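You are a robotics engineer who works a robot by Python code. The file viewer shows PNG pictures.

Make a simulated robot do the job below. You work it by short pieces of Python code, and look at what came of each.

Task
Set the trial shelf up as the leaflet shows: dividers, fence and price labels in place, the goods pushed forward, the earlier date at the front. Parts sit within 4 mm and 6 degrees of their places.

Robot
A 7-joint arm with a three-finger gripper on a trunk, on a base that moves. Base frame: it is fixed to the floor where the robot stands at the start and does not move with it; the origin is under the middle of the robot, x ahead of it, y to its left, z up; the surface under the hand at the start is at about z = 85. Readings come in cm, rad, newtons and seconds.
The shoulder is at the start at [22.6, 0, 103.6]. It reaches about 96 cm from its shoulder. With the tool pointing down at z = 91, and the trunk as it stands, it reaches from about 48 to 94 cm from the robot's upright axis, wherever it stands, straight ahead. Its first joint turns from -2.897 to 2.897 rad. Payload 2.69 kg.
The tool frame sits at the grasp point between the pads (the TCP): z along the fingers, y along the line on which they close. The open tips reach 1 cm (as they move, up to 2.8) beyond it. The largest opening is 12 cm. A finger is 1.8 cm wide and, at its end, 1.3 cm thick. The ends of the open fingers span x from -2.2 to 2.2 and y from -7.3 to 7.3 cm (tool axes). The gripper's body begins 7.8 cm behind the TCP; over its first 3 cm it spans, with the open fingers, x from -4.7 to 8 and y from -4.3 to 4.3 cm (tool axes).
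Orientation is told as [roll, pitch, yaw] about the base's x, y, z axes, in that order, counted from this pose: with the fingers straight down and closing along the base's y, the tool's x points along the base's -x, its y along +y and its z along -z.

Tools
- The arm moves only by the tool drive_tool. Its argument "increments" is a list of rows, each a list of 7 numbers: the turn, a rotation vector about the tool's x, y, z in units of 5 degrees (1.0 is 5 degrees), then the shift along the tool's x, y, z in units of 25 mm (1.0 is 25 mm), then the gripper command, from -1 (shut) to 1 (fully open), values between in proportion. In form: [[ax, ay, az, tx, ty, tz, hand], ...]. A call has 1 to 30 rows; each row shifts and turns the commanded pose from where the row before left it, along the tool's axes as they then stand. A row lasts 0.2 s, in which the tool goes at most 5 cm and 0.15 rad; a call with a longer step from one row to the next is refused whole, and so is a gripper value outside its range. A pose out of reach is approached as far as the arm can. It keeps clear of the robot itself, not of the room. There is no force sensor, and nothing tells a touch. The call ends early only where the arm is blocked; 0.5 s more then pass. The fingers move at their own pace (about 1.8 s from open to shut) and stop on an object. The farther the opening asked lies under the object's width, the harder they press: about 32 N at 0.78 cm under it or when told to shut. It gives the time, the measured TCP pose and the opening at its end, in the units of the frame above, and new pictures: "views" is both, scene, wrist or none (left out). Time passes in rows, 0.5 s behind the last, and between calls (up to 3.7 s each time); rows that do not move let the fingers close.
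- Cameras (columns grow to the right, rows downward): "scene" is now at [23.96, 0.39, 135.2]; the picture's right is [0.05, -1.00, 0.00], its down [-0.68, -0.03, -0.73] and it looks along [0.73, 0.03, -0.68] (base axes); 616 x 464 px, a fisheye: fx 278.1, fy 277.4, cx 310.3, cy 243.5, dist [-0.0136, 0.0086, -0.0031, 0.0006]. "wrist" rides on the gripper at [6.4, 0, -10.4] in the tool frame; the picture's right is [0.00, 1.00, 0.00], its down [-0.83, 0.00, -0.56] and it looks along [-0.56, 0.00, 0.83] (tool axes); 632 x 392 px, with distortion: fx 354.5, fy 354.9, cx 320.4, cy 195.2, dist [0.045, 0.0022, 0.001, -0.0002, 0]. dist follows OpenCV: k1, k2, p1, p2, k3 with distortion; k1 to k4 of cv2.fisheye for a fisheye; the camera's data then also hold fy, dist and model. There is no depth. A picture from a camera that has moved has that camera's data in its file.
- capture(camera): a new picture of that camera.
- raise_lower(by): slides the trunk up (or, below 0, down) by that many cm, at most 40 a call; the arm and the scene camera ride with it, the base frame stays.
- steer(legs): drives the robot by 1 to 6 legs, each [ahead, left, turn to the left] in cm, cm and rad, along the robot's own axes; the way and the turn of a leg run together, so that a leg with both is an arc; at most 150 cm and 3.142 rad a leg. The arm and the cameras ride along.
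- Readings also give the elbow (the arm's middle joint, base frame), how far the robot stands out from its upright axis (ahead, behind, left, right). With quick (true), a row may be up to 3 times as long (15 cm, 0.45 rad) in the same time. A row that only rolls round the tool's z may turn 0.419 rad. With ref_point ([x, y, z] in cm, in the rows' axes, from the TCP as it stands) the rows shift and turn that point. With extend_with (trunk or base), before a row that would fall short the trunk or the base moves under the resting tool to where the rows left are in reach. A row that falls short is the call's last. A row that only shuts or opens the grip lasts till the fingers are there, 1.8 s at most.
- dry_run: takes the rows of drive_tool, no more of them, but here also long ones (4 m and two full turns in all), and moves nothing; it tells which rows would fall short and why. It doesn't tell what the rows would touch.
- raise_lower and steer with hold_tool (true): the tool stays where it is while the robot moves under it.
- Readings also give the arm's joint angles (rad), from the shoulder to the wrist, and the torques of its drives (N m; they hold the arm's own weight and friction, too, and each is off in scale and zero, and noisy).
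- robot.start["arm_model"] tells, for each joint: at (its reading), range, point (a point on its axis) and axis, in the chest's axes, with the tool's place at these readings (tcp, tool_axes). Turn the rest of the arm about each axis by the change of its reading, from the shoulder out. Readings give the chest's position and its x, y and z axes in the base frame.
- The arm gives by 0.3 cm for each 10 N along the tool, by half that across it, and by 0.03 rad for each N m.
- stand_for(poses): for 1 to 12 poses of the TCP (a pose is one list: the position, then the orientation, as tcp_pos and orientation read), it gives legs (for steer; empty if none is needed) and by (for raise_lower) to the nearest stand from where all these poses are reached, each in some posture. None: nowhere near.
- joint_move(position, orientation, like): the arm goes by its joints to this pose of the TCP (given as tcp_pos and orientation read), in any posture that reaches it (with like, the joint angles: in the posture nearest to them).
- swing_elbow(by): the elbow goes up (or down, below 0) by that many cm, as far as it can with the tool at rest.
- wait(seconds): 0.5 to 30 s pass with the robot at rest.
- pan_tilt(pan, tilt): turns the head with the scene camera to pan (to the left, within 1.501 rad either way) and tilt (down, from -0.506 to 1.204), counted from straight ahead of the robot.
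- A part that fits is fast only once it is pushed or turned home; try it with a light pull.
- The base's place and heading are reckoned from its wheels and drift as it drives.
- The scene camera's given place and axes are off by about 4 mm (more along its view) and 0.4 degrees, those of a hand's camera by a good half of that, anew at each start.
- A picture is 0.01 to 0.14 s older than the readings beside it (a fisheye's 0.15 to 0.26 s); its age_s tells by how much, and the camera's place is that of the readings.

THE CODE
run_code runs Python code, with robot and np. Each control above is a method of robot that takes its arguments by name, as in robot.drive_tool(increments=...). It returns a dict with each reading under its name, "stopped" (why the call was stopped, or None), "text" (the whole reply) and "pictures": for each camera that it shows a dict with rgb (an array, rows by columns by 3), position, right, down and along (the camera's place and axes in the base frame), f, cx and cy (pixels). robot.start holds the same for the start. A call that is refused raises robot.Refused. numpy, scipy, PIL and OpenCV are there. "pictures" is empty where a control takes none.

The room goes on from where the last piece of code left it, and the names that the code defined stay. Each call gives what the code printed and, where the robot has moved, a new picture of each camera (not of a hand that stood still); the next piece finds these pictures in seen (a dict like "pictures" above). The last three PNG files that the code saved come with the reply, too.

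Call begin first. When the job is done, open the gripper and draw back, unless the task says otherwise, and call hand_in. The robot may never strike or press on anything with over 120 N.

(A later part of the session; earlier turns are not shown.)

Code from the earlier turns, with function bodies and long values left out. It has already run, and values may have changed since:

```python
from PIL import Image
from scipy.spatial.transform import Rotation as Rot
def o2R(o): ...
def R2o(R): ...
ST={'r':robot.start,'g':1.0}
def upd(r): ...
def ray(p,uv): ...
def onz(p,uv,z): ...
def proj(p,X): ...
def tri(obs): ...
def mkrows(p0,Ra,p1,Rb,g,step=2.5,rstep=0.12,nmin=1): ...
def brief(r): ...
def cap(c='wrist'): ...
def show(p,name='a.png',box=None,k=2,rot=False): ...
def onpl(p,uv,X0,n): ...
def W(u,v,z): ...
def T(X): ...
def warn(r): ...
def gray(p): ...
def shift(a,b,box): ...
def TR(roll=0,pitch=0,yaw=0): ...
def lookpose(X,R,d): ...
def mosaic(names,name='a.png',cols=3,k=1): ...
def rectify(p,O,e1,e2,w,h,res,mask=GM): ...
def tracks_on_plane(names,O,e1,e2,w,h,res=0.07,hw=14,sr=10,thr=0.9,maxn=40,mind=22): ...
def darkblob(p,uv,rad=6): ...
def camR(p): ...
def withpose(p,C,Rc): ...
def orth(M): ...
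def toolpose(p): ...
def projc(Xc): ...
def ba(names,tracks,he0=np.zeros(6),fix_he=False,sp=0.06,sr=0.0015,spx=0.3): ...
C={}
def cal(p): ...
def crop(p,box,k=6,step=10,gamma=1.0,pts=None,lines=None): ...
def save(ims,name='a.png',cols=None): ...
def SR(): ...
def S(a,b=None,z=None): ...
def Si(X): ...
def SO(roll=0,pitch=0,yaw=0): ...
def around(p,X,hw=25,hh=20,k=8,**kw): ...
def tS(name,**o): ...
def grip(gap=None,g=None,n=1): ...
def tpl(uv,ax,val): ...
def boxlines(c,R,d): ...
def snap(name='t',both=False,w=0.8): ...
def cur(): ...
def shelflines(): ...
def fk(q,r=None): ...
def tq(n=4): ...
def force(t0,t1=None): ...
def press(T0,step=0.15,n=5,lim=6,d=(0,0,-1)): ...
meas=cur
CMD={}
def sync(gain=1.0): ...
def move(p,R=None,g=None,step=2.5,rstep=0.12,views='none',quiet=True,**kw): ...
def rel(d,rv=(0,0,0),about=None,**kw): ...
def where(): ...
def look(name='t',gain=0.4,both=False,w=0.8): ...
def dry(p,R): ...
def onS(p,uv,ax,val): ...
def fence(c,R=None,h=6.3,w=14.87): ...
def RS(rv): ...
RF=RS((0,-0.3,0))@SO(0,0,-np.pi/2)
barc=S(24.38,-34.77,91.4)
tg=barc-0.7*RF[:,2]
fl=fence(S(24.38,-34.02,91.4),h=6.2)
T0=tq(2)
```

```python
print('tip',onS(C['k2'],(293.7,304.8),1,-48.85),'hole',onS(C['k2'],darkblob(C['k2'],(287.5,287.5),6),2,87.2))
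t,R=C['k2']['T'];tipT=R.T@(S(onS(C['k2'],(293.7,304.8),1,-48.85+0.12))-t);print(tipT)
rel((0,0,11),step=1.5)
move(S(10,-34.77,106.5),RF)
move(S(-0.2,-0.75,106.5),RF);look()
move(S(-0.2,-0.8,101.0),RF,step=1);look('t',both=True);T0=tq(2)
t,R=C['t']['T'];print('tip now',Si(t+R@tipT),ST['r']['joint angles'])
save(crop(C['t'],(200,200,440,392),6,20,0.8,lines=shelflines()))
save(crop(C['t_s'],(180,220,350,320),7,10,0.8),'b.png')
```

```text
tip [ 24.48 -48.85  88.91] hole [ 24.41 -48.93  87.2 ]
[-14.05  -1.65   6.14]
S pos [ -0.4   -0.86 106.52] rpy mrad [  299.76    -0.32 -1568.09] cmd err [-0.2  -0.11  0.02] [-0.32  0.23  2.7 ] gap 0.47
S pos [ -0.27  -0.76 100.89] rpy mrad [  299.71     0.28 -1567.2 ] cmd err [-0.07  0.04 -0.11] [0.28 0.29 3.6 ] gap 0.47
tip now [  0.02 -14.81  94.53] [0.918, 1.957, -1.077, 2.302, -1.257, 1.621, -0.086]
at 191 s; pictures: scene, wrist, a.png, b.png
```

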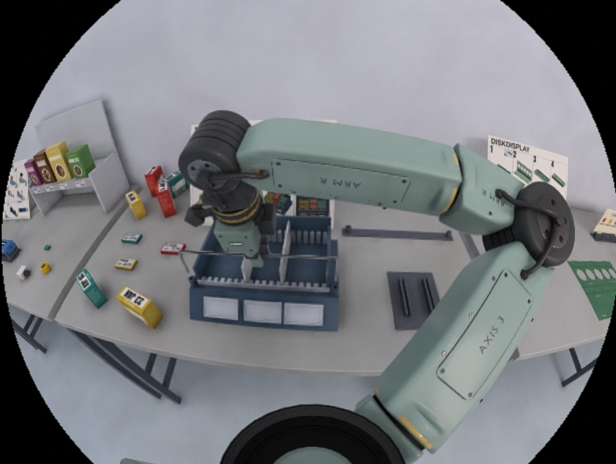

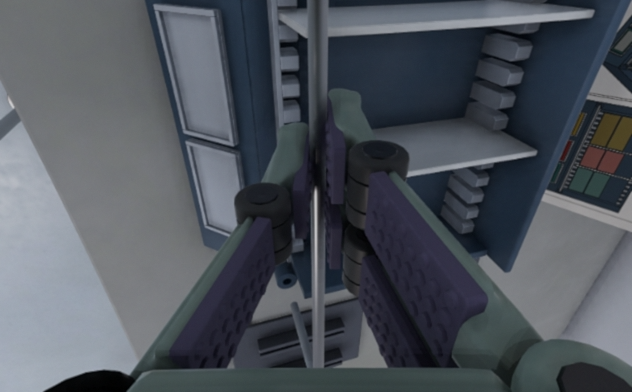

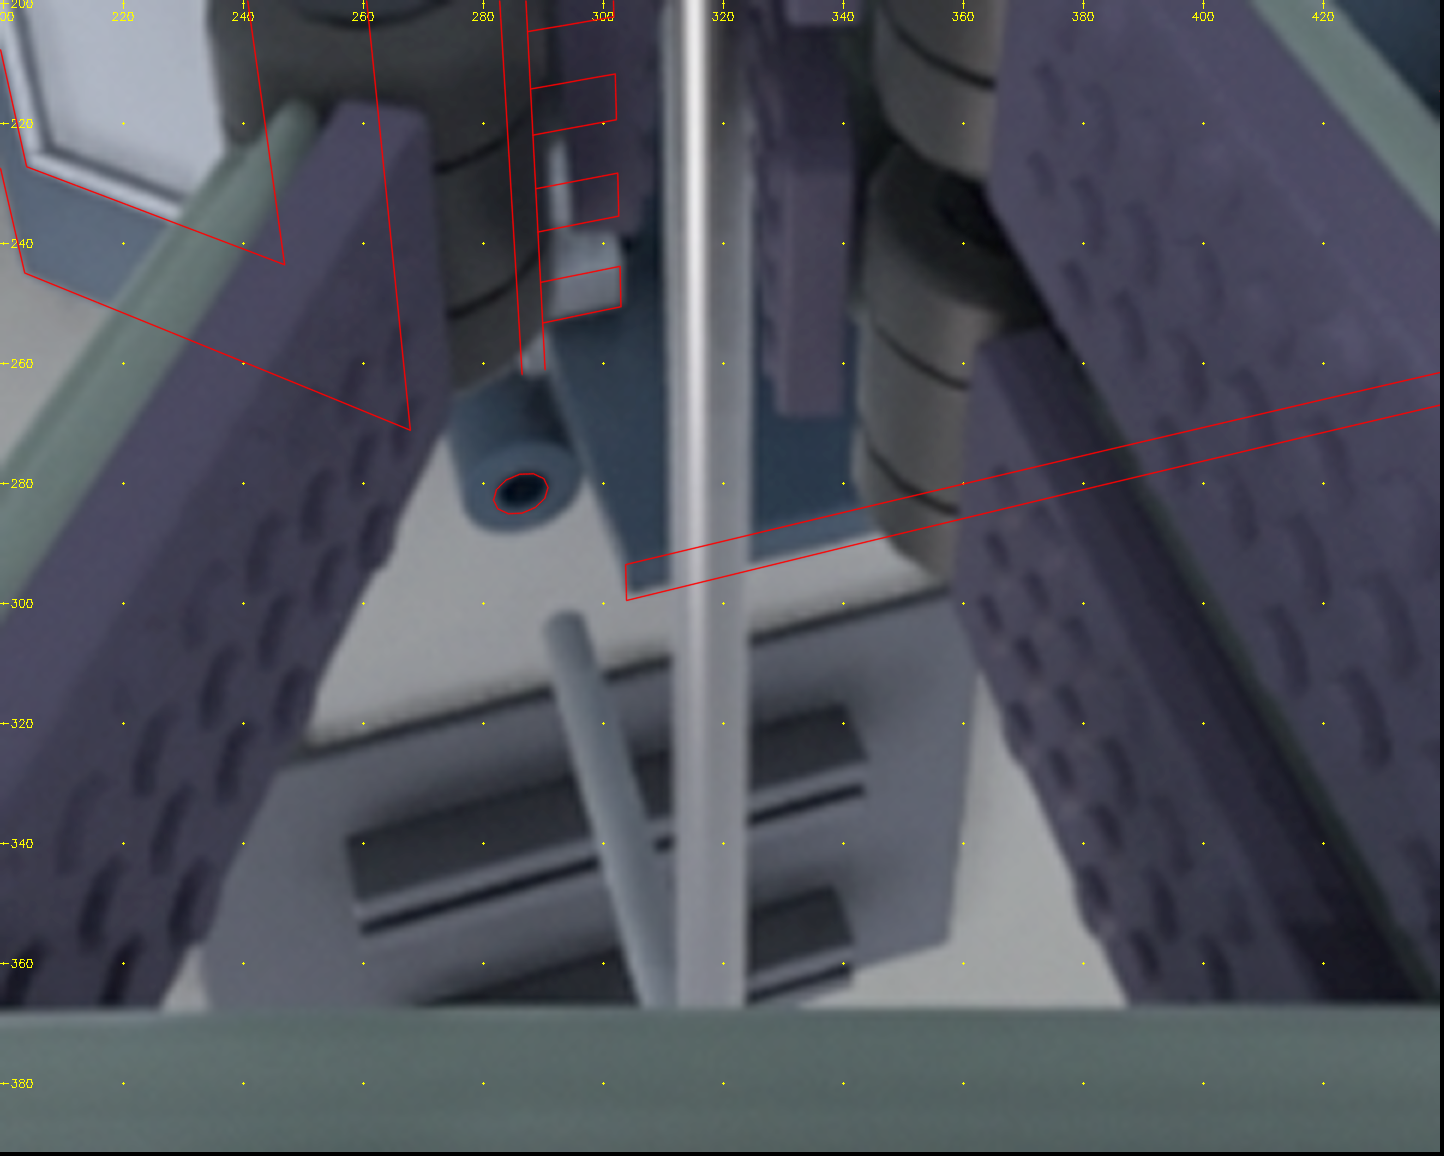

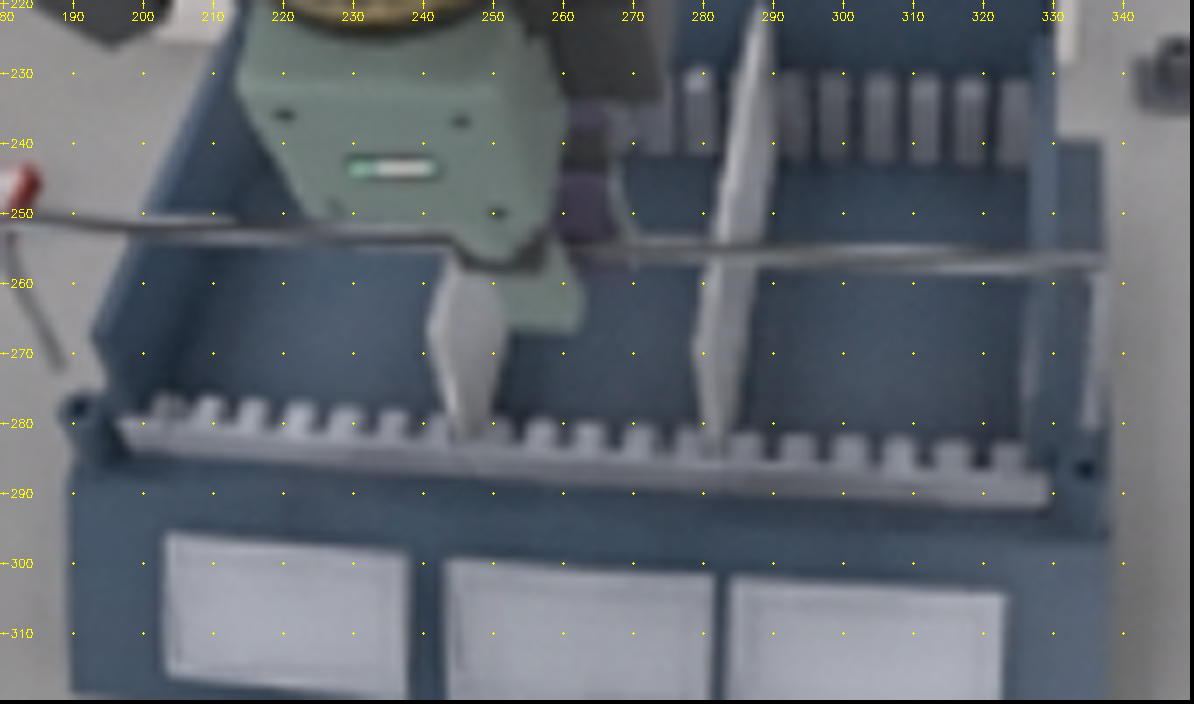

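```python
def tips():
    t,R=meas();a=t+R@tipT;b=t+R@(tipT+[29.74,0,0]);print('tips R',Si(a),'L',Si(b))
tips()
rel((0.03,-0.05,-1.8),(0,0,-0.002),step=0.4);look('t',0,both=True);tips();force(T0)
save([crop(C['t'],(270,270,330,340),12,10,0.8,pts=[S(0,-14.88,92.26)]),crop(C['t_s'],(175,250,215,295),18,10,0.7),crop(C['t_s'],(315,255,355,300),18,10,0.7)])
```

```text
tips R [  0.02 -14.75  94.53] L [-0.08 14.99 94.53]
S pos [-0.23 -0.77 99.11] rpy mrad [  299.51    -0.81 -1568.82] cmd err [-0.03  0.07 -0.04] [-0.92  0.37  2.54] gap 0.47
tips R [  0.04 -14.82  92.78] L [-0.02 14.92 92.75]
force on tool (S axes) N [ 0.52  0.16 -0.48] torque [0.01 0.08 0.02]
at 193 s; pictures: scene, wrist
```

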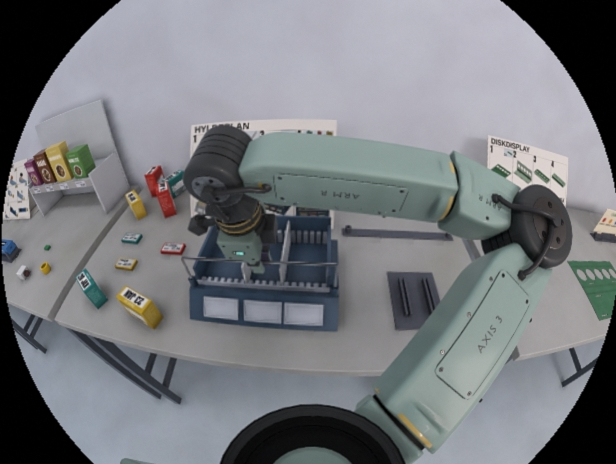

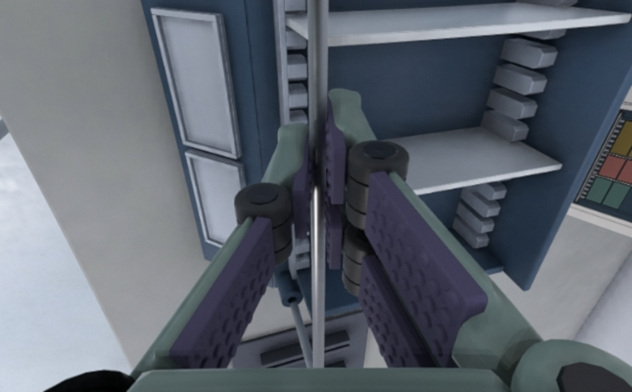

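```python
_save=save
def save(ims,name='a.png',cols=None):
    _save(ims,name,cols);im=Image.open(name)
    if max(im.size)>1900:
        k=1900/max(im.size);im.resize((int(im.size[0]*k),int(im.size[1]*k)),Image.LANCZOS).save(name)
save([crop(C['t'],(270,270,330,340),10,10,0.8,pts=[S(0,-14.88,92.26)]),crop(C['t_s'],(175,250,215,295),15,10,0.7),crop(C['t_s'],(315,255,355,300),15,10,0.7)])
```

```text
at 193 s; pictures: a.png
```

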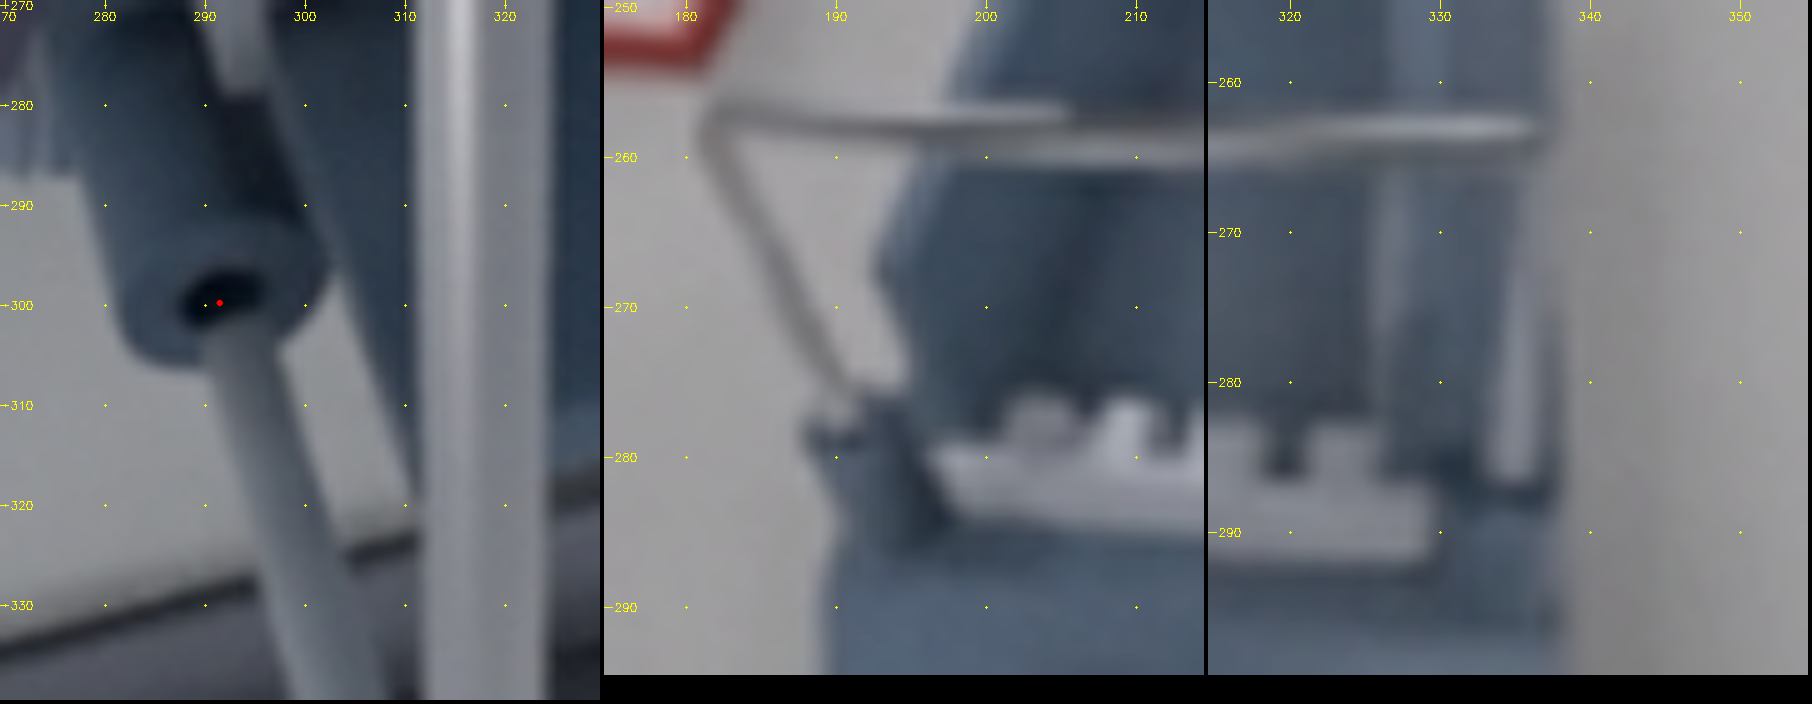

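```python
rel((-0.03,-0.04,0))
for i in range(4):
    rel((0,0,-0.3),step=0.15);snap('t',True,0.5);tips();F=force(T0)
    if F[2]>2: break
save([crop(C['t'],(270,270,330,340),10,10,0.8,pts=[S(0,-14.88,92.26)]),crop(C['t_s'],(175,250,215,295),15,10,0.7),crop(C['t_s'],(315,255,355,300),15,10,0.7)])
```

```text
tips R [  0.02 -15.    92.47] L [-0.06 14.74 92.47]
force on tool (S axes) N [ 0.65 -0.17 -0.58] torque [0.07 0.09 0.01]
tips R [ -0.07 -14.78  92.28] L [-0.1  14.96 92.35]
force on tool (S axes) N [0.12 1.42 1.76] torque [ 0.18 -0.08 -0.04]
tips R [ -0.03 -14.88  91.93] L [-0.01 14.86 91.97]
force on tool (S axes) N [ 0.92 -0.53 -0.52] torque [0.36 0.02 0.05]
tips R [  0.03 -14.86  91.62] L [ 0.01 14.88 91.66]
force on tool (S axes) N [ 0.62  0.19 -0.2 ] torque [ 0.07  0.17 -0.07]
at 199 s; pictures: scene, wrist, a.png
```

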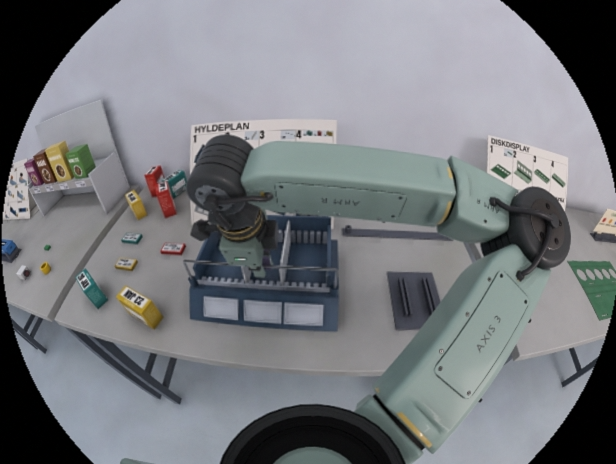

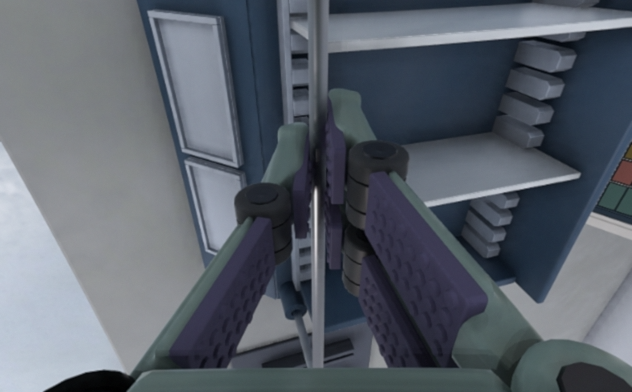

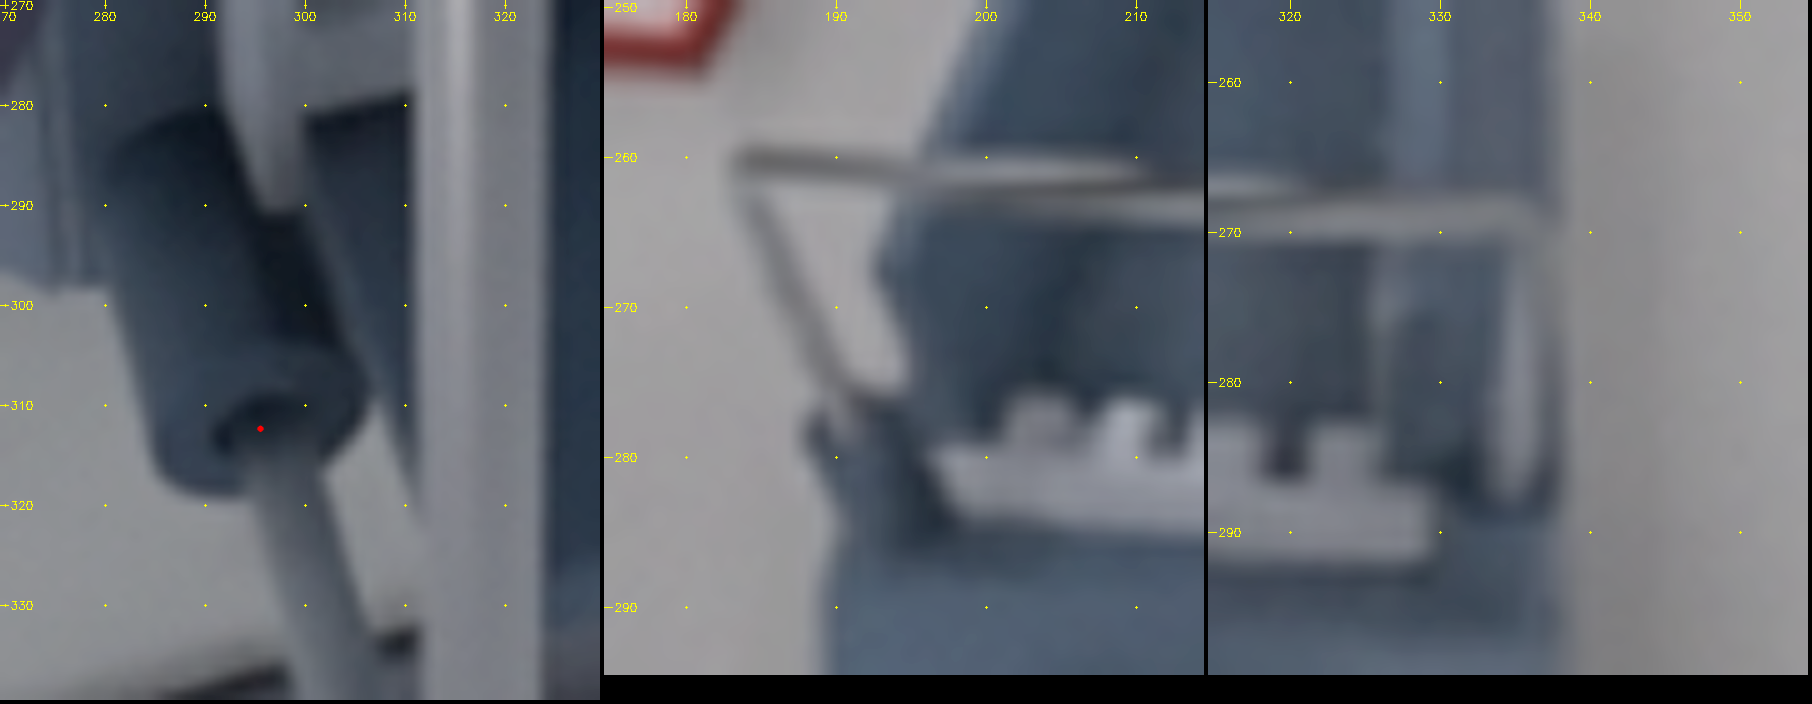

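```python
for i in range(8):
    rel((0,0,-0.3),step=0.15);snap('t',True,0.5);tips();F=force(T0)
    if F[2]>6: break
where()
save([crop(C['t'],(270,290,330,360),10,10,0.8,pts=[S(0,-14.88,92.26)]),crop(C['t_s'],(175,250,215,295),15,10,0.7),crop(C['t_s'],(315,255,355,300),15,10,0.7)])
```

```text
tips R [ -0.05 -14.77  91.38] L [-0.05 14.97 91.54]
force on tool (S axes) N [0.62 1.7  0.64] torque [ 0.17  0.16 -0.11]
tips R [ -0.05 -14.85  91.01] L [-0.03 14.89 91.11]
force on tool (S axes) N [0.93 0.69 0.02] torque [ 0.26  0.23 -0.04]
tips R [  0.03 -14.85  90.71] L [ 0.07 14.89 90.75]
force on tool (S axes) N [1.36 1.44 0.19] torque [-0.13  0.28 -0.17]
tips R [ -0.08 -14.79  90.36] L [-0.08 14.95 90.41]
force on tool (S axes) N [1.01 0.57 0.38] torque [ 0.27  0.23 -0.05]
tips R [ -0.04 -14.79  90.41] L [-0.01 14.95 90.28]
force on tool (S axes) N [1.13 2.7  3.2 ] torque [ 0.14  0.2  -0.06]
tips R [  0.02 -14.8   90.23] L [-0.01 14.94 90.22]
force on tool (S axes) N [ 0.33  1.43 10.08] torque [ 0.29 -0.13  0.04]
S pos [-0.26 -0.75 96.57] rpy mrad [  303.3     -0.29 -1569.76] cmd err [-0.03  0.13  0.42] [-0.4  -3.42  1.59] gap 0.47
at 206 s; pictures: scene, wrist, a.png
```

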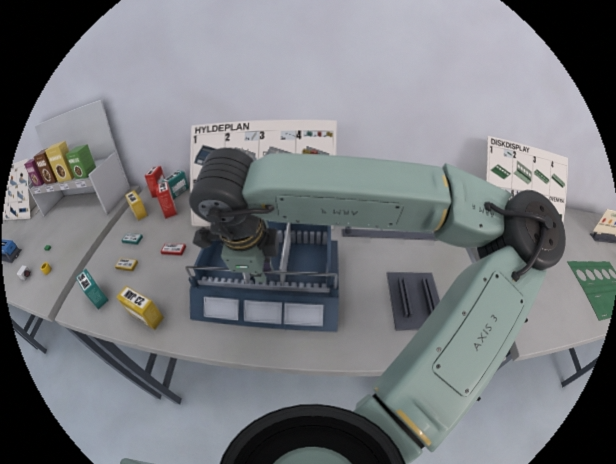

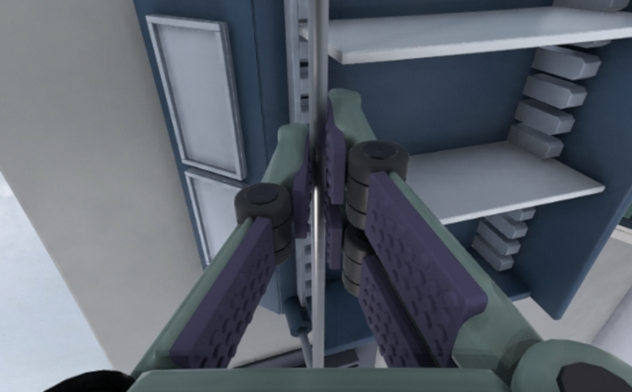

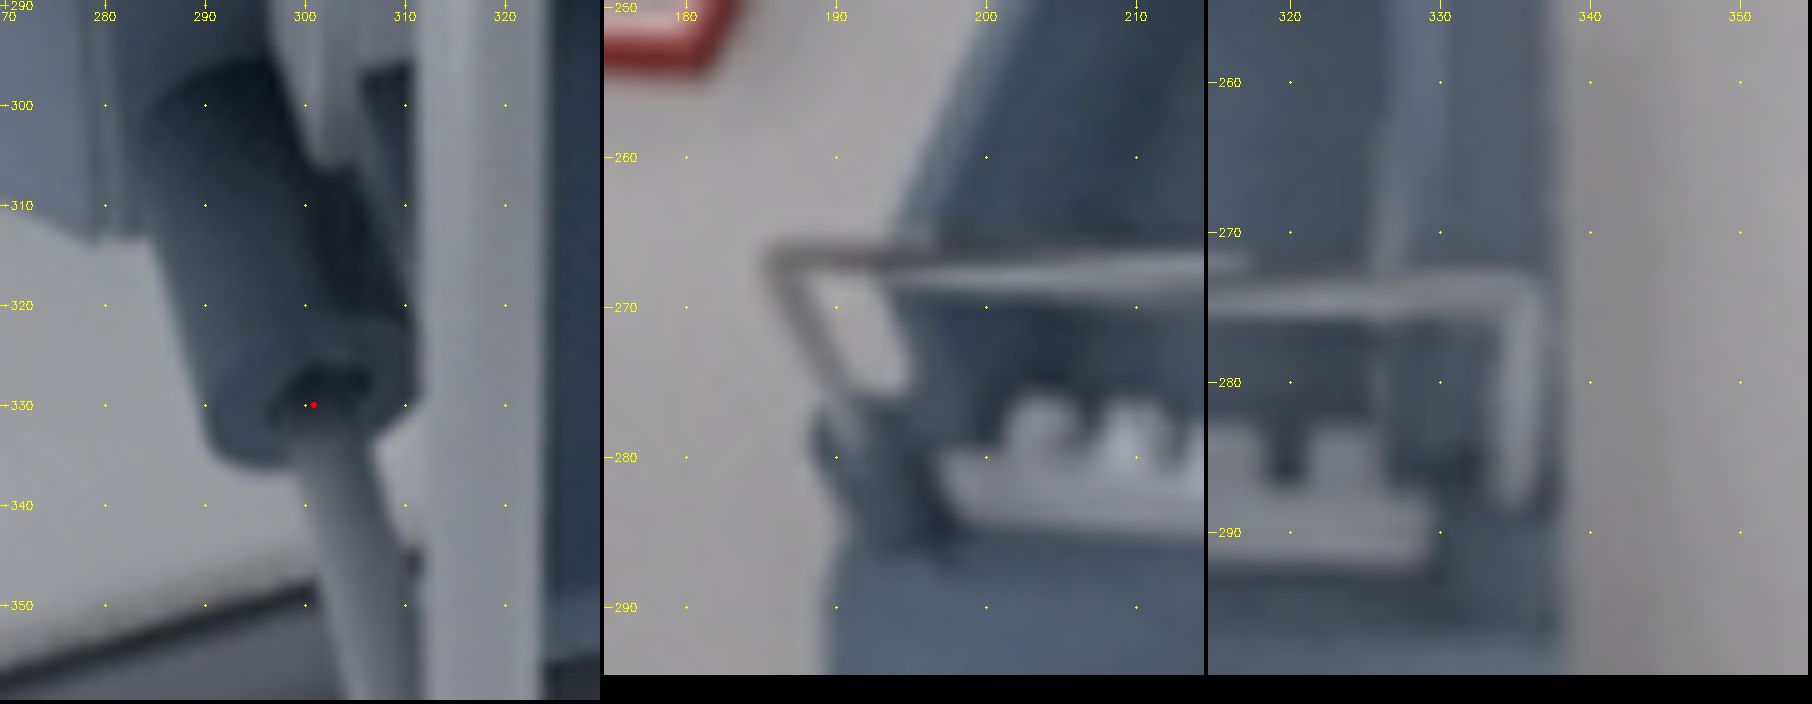

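```python
rel((0,0,0.35));grip(2.5)
move(CMD['p']-6*RF[:,2],step=1);rel((0,0,6));grip(12)
move(S(2,0,108),SO(0,0.3,0));look('j0',both=True)
move(S(-4,34,108),SO(0,0.2,0));look('m0')
move(S(14,34,108),SO(0,0.2,0));look('m1')
print(ST['r']['joint angles'])
for n,f in zip(['j0','m0','m1'],'abc'): save(crop(C[n],(0,0,632,392),2,20,0.9),f+'.png')
```

```text
gap 2.48 tcp [-0.   -0.82 96.5 ]
gap 11.93 tcp [ -1.94  -0.76 108.36]
S pos [  2.13   0.02 108.1 ] rpy mrad [ -0.1  294.43  -0.58] cmd err [0.13 0.02 0.1 ] [-0.1  -5.57 -0.55] gap 11.93
S pos [ -4.04  34.09 108.01] rpy mrad [  1.78 198.78   1.97] cmd err [-0.04  0.09  0.01] [ 1.75 -1.21  1.62] gap 11.93
!! None ['out of reach, approached as far as the arm can: row 6 (row 6: joint 6 at its end (1 is at the shoulder); short by 0.6 cm and 0.0 rad)']
now at [  8.96  34.05 108.06] [-0.604, 2.0, -1.815, 0.3, -1.033, 2.028, -2.161]
Traceback (most recent call last):
  File "code48", line 6, in <module>
    move(S(14,34,108),SO(0,0.2,0));look('m1')
    ~~~~^^^^^^^^^^^^^^^^^^^^^^^^^^
  File "code35", line 25, in move
    upd(robot.wait(seconds=0.5));sync();print('now at',Si(CMD['p']),r['joint angles']);raise RuntimeError('move fell short')
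                                                                                       ^^^^^^^^^^^^^^^^^^^^^^^^^^^^^^^^^^^^^
RuntimeError: move fell short
at 223 s; pictures: scene, wrist
```

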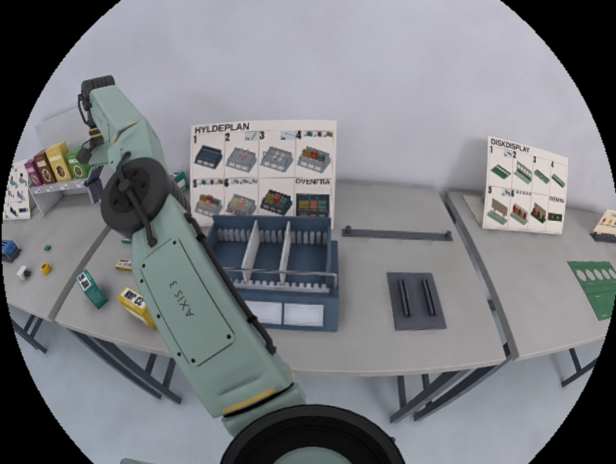

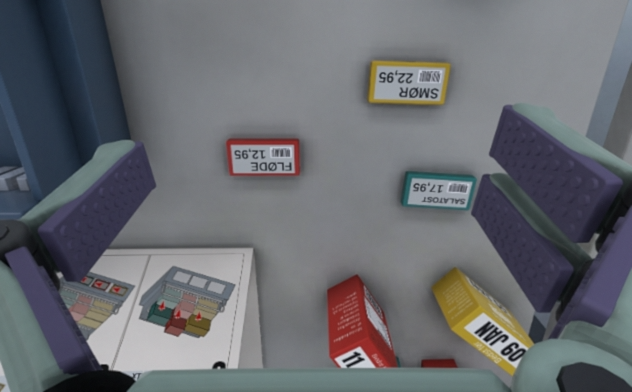

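```python
look('m1')
move(S(14,36,108),SO(0,-0.3,0));look('m2')
for n,f in zip(['j0','m0','m2'],'abc'): save(crop(C[n],(0,0,632,392),2,20,0.9),f+'.png')
```

```text
S pos [  9.04  34.04 108.08] rpy mrad [  1.   200.82   0.86] cmd err [ 0.07 -0.01  0.02] [-0.98 -0.18  0.79] gap 11.93
S pos [ 14.09  35.95 108.16] rpy mrad [  -3.66 -296.77   -1.04] cmd err [ 0.09 -0.05  0.16] [-3.49  3.23 -2.11] gap 11.93
at 226 s; pictures: scene, wrist, a.png, b.png, c.png
```

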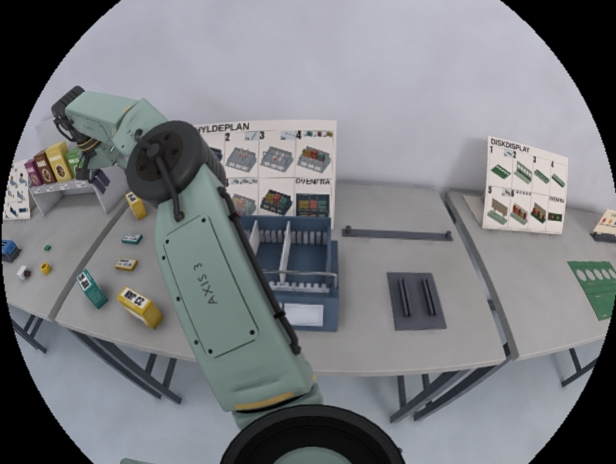

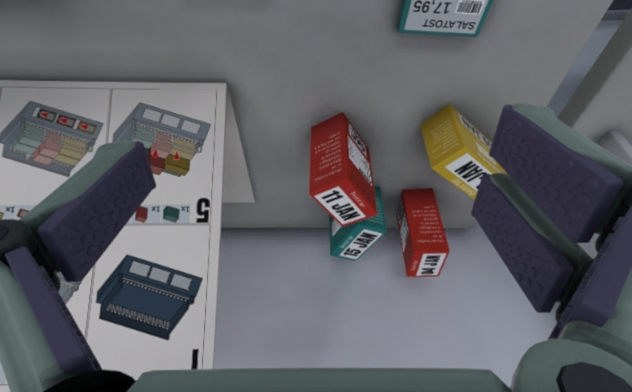

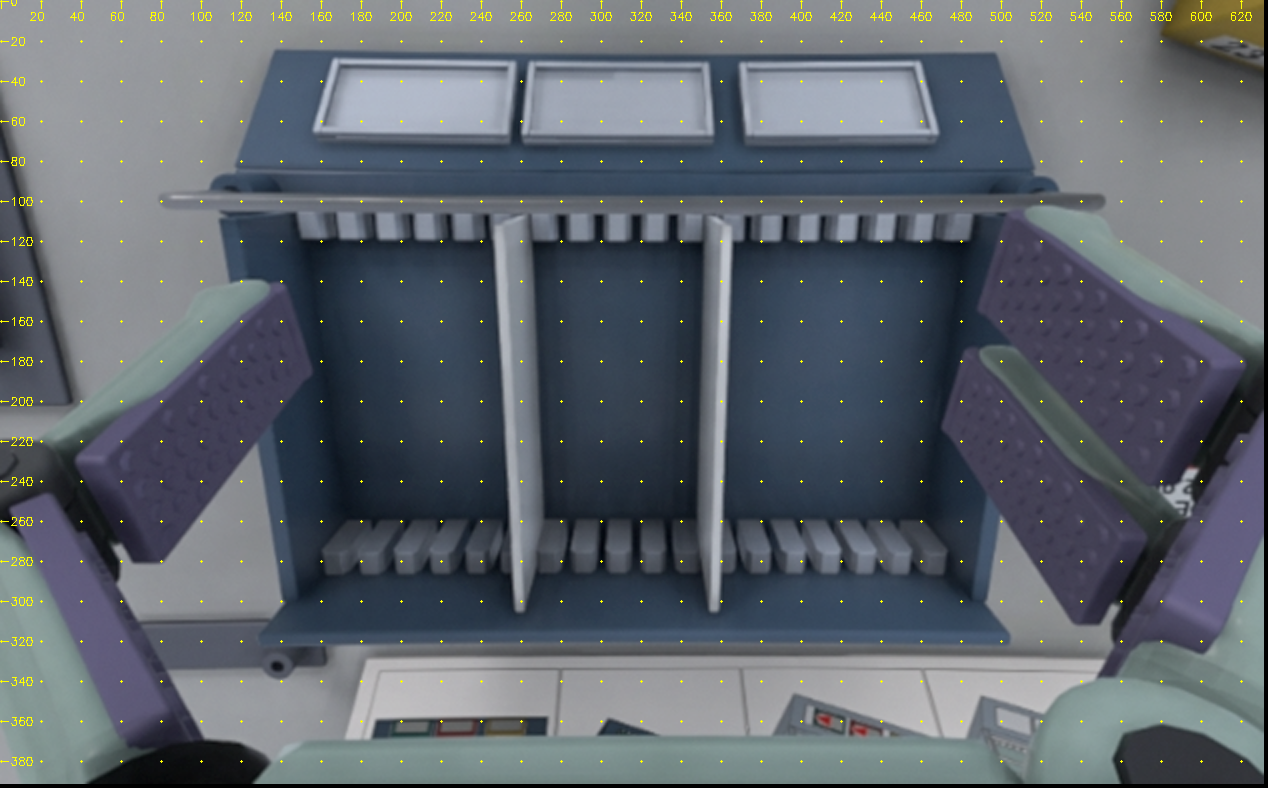

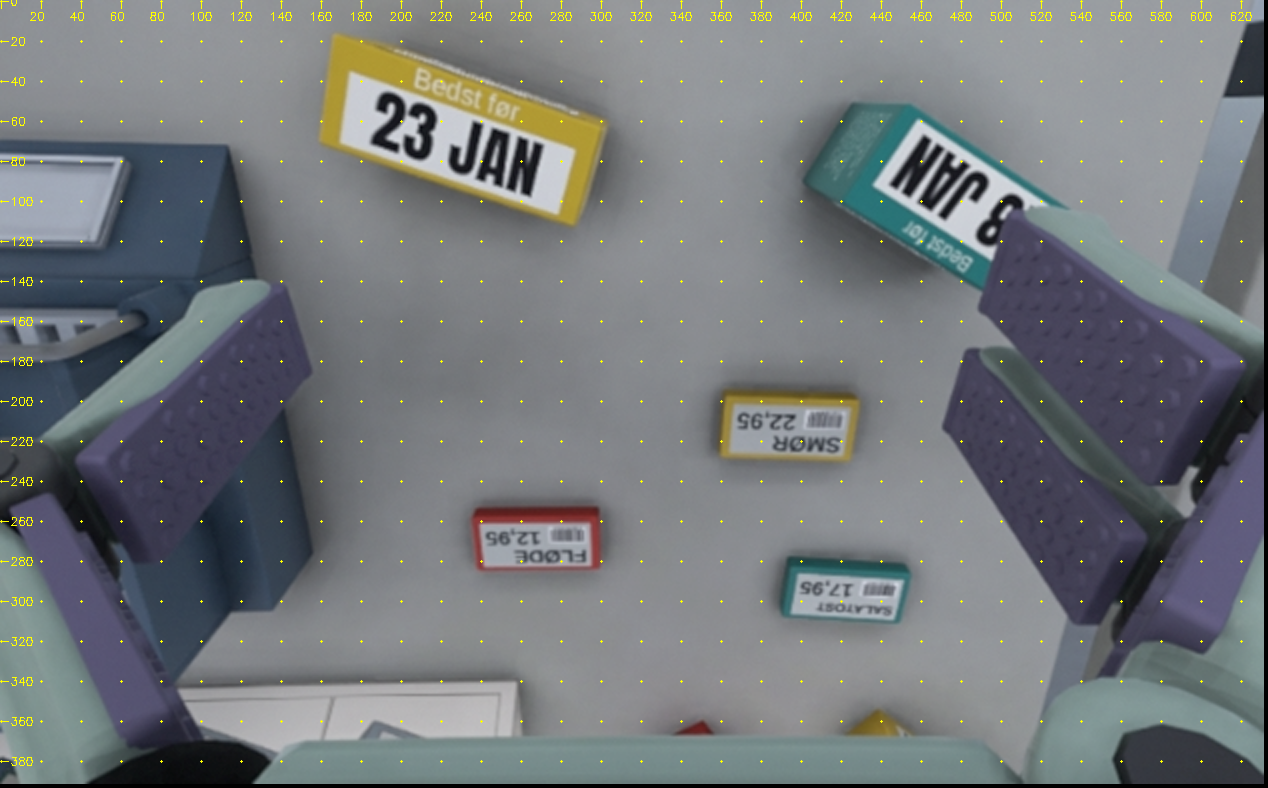

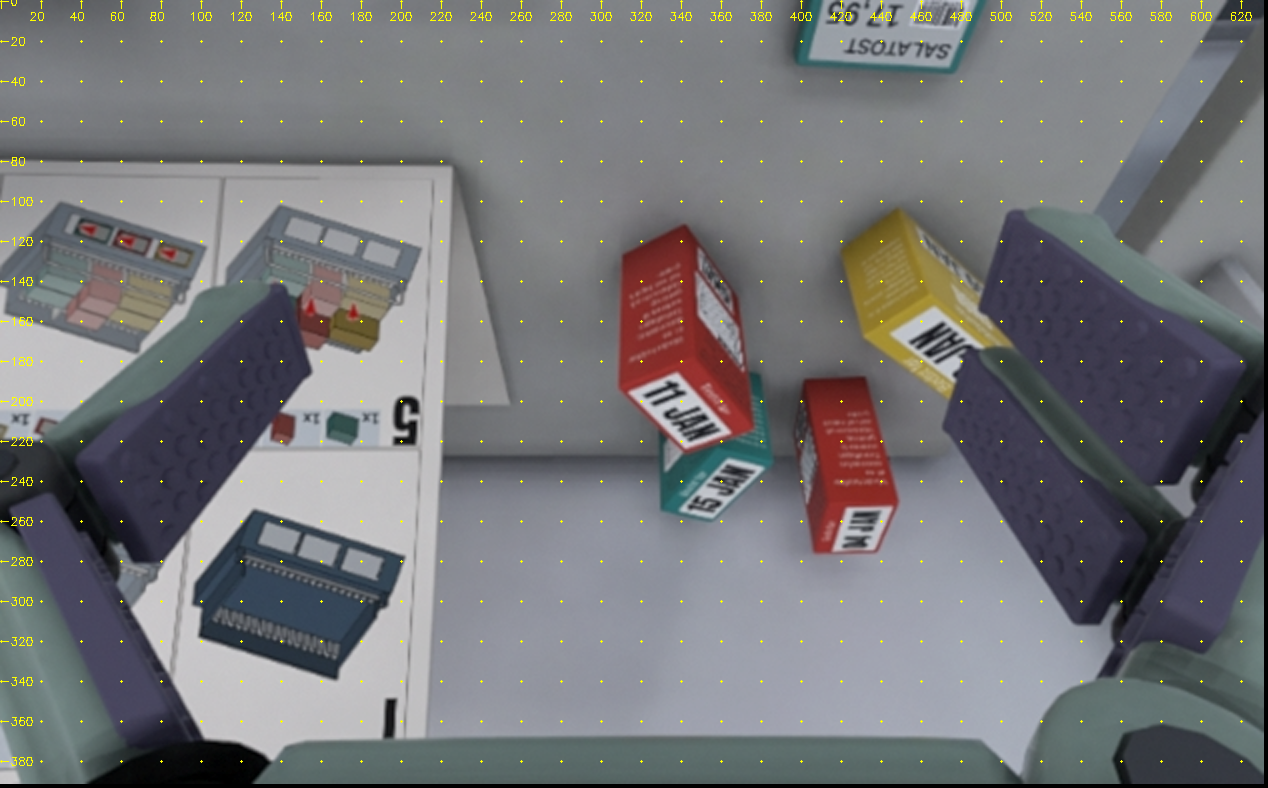

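```python
for n,pn,uv in [('red11 corner','m2',(342,112)),('red04','m2',(417,188)),('yel09','m2',(448,104)),('teal15','m2',(379,186)),('table back edge','m2',(270,228)),('leaflet foot','m2',(254,201)),('table left edge','m2',(560,100)),('teal08','m0',(425,51))]:
    print(n,onS(C[pn],uv,2,84.95))
print(onS(C['m0'],(233,62),2,91),onS(C['m0'],(470,100),2,91.5))
print('robot in S',Si([8.85,1.93,0]))
def pose6(X,R): return [float(v) for v in np.r_[X,R2o(R)]]
ps=[pose6(S(45,43,100),SO(0,0,-1.9)),pose6(S(45,36,100),SO(0,0,-3.67)),pose6(S(32,47,96),SO(0,0,-0.5)),pose6(S(4,8,93),SO(0,0,-1.57)),pose6(S(0,8,93),SO(0,0,-1.57)),pose6(S(4,-9,93),SO(0,0,-1.57))]
r=robot.stand_for(poses=ps);print(r['text'])
```

```text
red11 corner [29.25 38.45 84.95]
red04 [41.94 49.31 84.95]
yel09 [28.21 49.58 84.95]
teal15 [41.55 44.1  84.95]
table back edge [51.83 28.25 84.95]
leaflet foot [44.94 26.7  84.95]
table left edge [27.8  60.85 84.95]
teal08 [-7.86 43.7  84.95]
[-7.09 27.82 91.  ] [-4.49 45.72 91.5 ]
robot in S [-57.68 -12.09   0.  ]
legs: [[30.0, 37.5, 0.0]]
by: -10.0
at 226 s; pictures: scene, wrist
```

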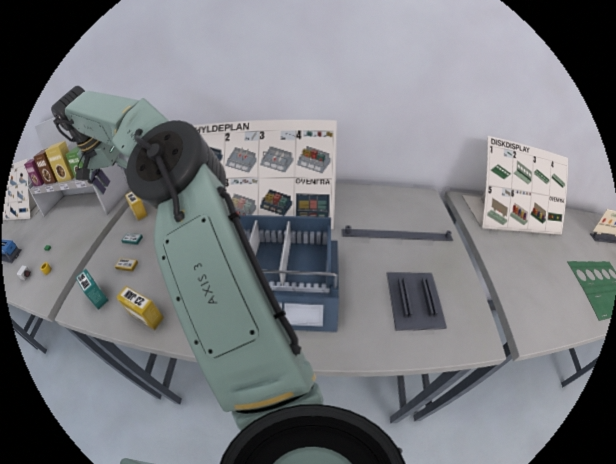

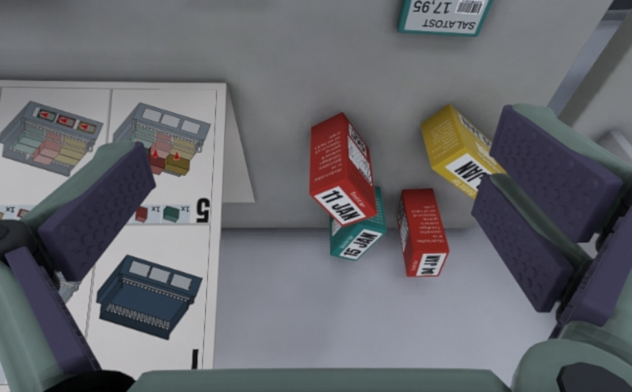

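```python
move(S(0,42,108),SO(0,0.1,0))
move(S(-10,43,104),SO(0,0,0));look('n0')
move(S(-4,46,104),SO(0,0.15,-1.2));look('n1')
move(S(-3,44,104),SO(0,0.1,-2.2));look('n2')
print(ST['r']['joint angles'])
for n,f in zip(['n0','n1','n2'],'abc'): save(crop(C[n],(0,0,632,392),2,20,0.9),f+'.png')
```

```text
S pos [-10.07  42.88 103.9 ] rpy mrad [-2.37  0.83 -1.72] cmd err [-0.07 -0.12 -0.1 ] [-2.37  0.83 -1.72] gap 11.93
S pos [ -4.    45.83 104.02] rpy mrad [    1.93   149.99 -1197.68] cmd err [ 0.   -0.17  0.02] [ 0.68 -1.78  2.04] gap 11.93
S pos [ -3.08  43.95 103.9 ] rpy mrad [    1.07   101.08 -2197.58] cmd err [-0.08 -0.05 -0.1 ] [ 0.25 -1.5   2.31] gap 11.93
[-0.525, 2.044, -1.67, 1.002, -1.176, 1.66, 0.592]
at 237 s; pictures: scene, wrist, a.png, b.png, c.png
```

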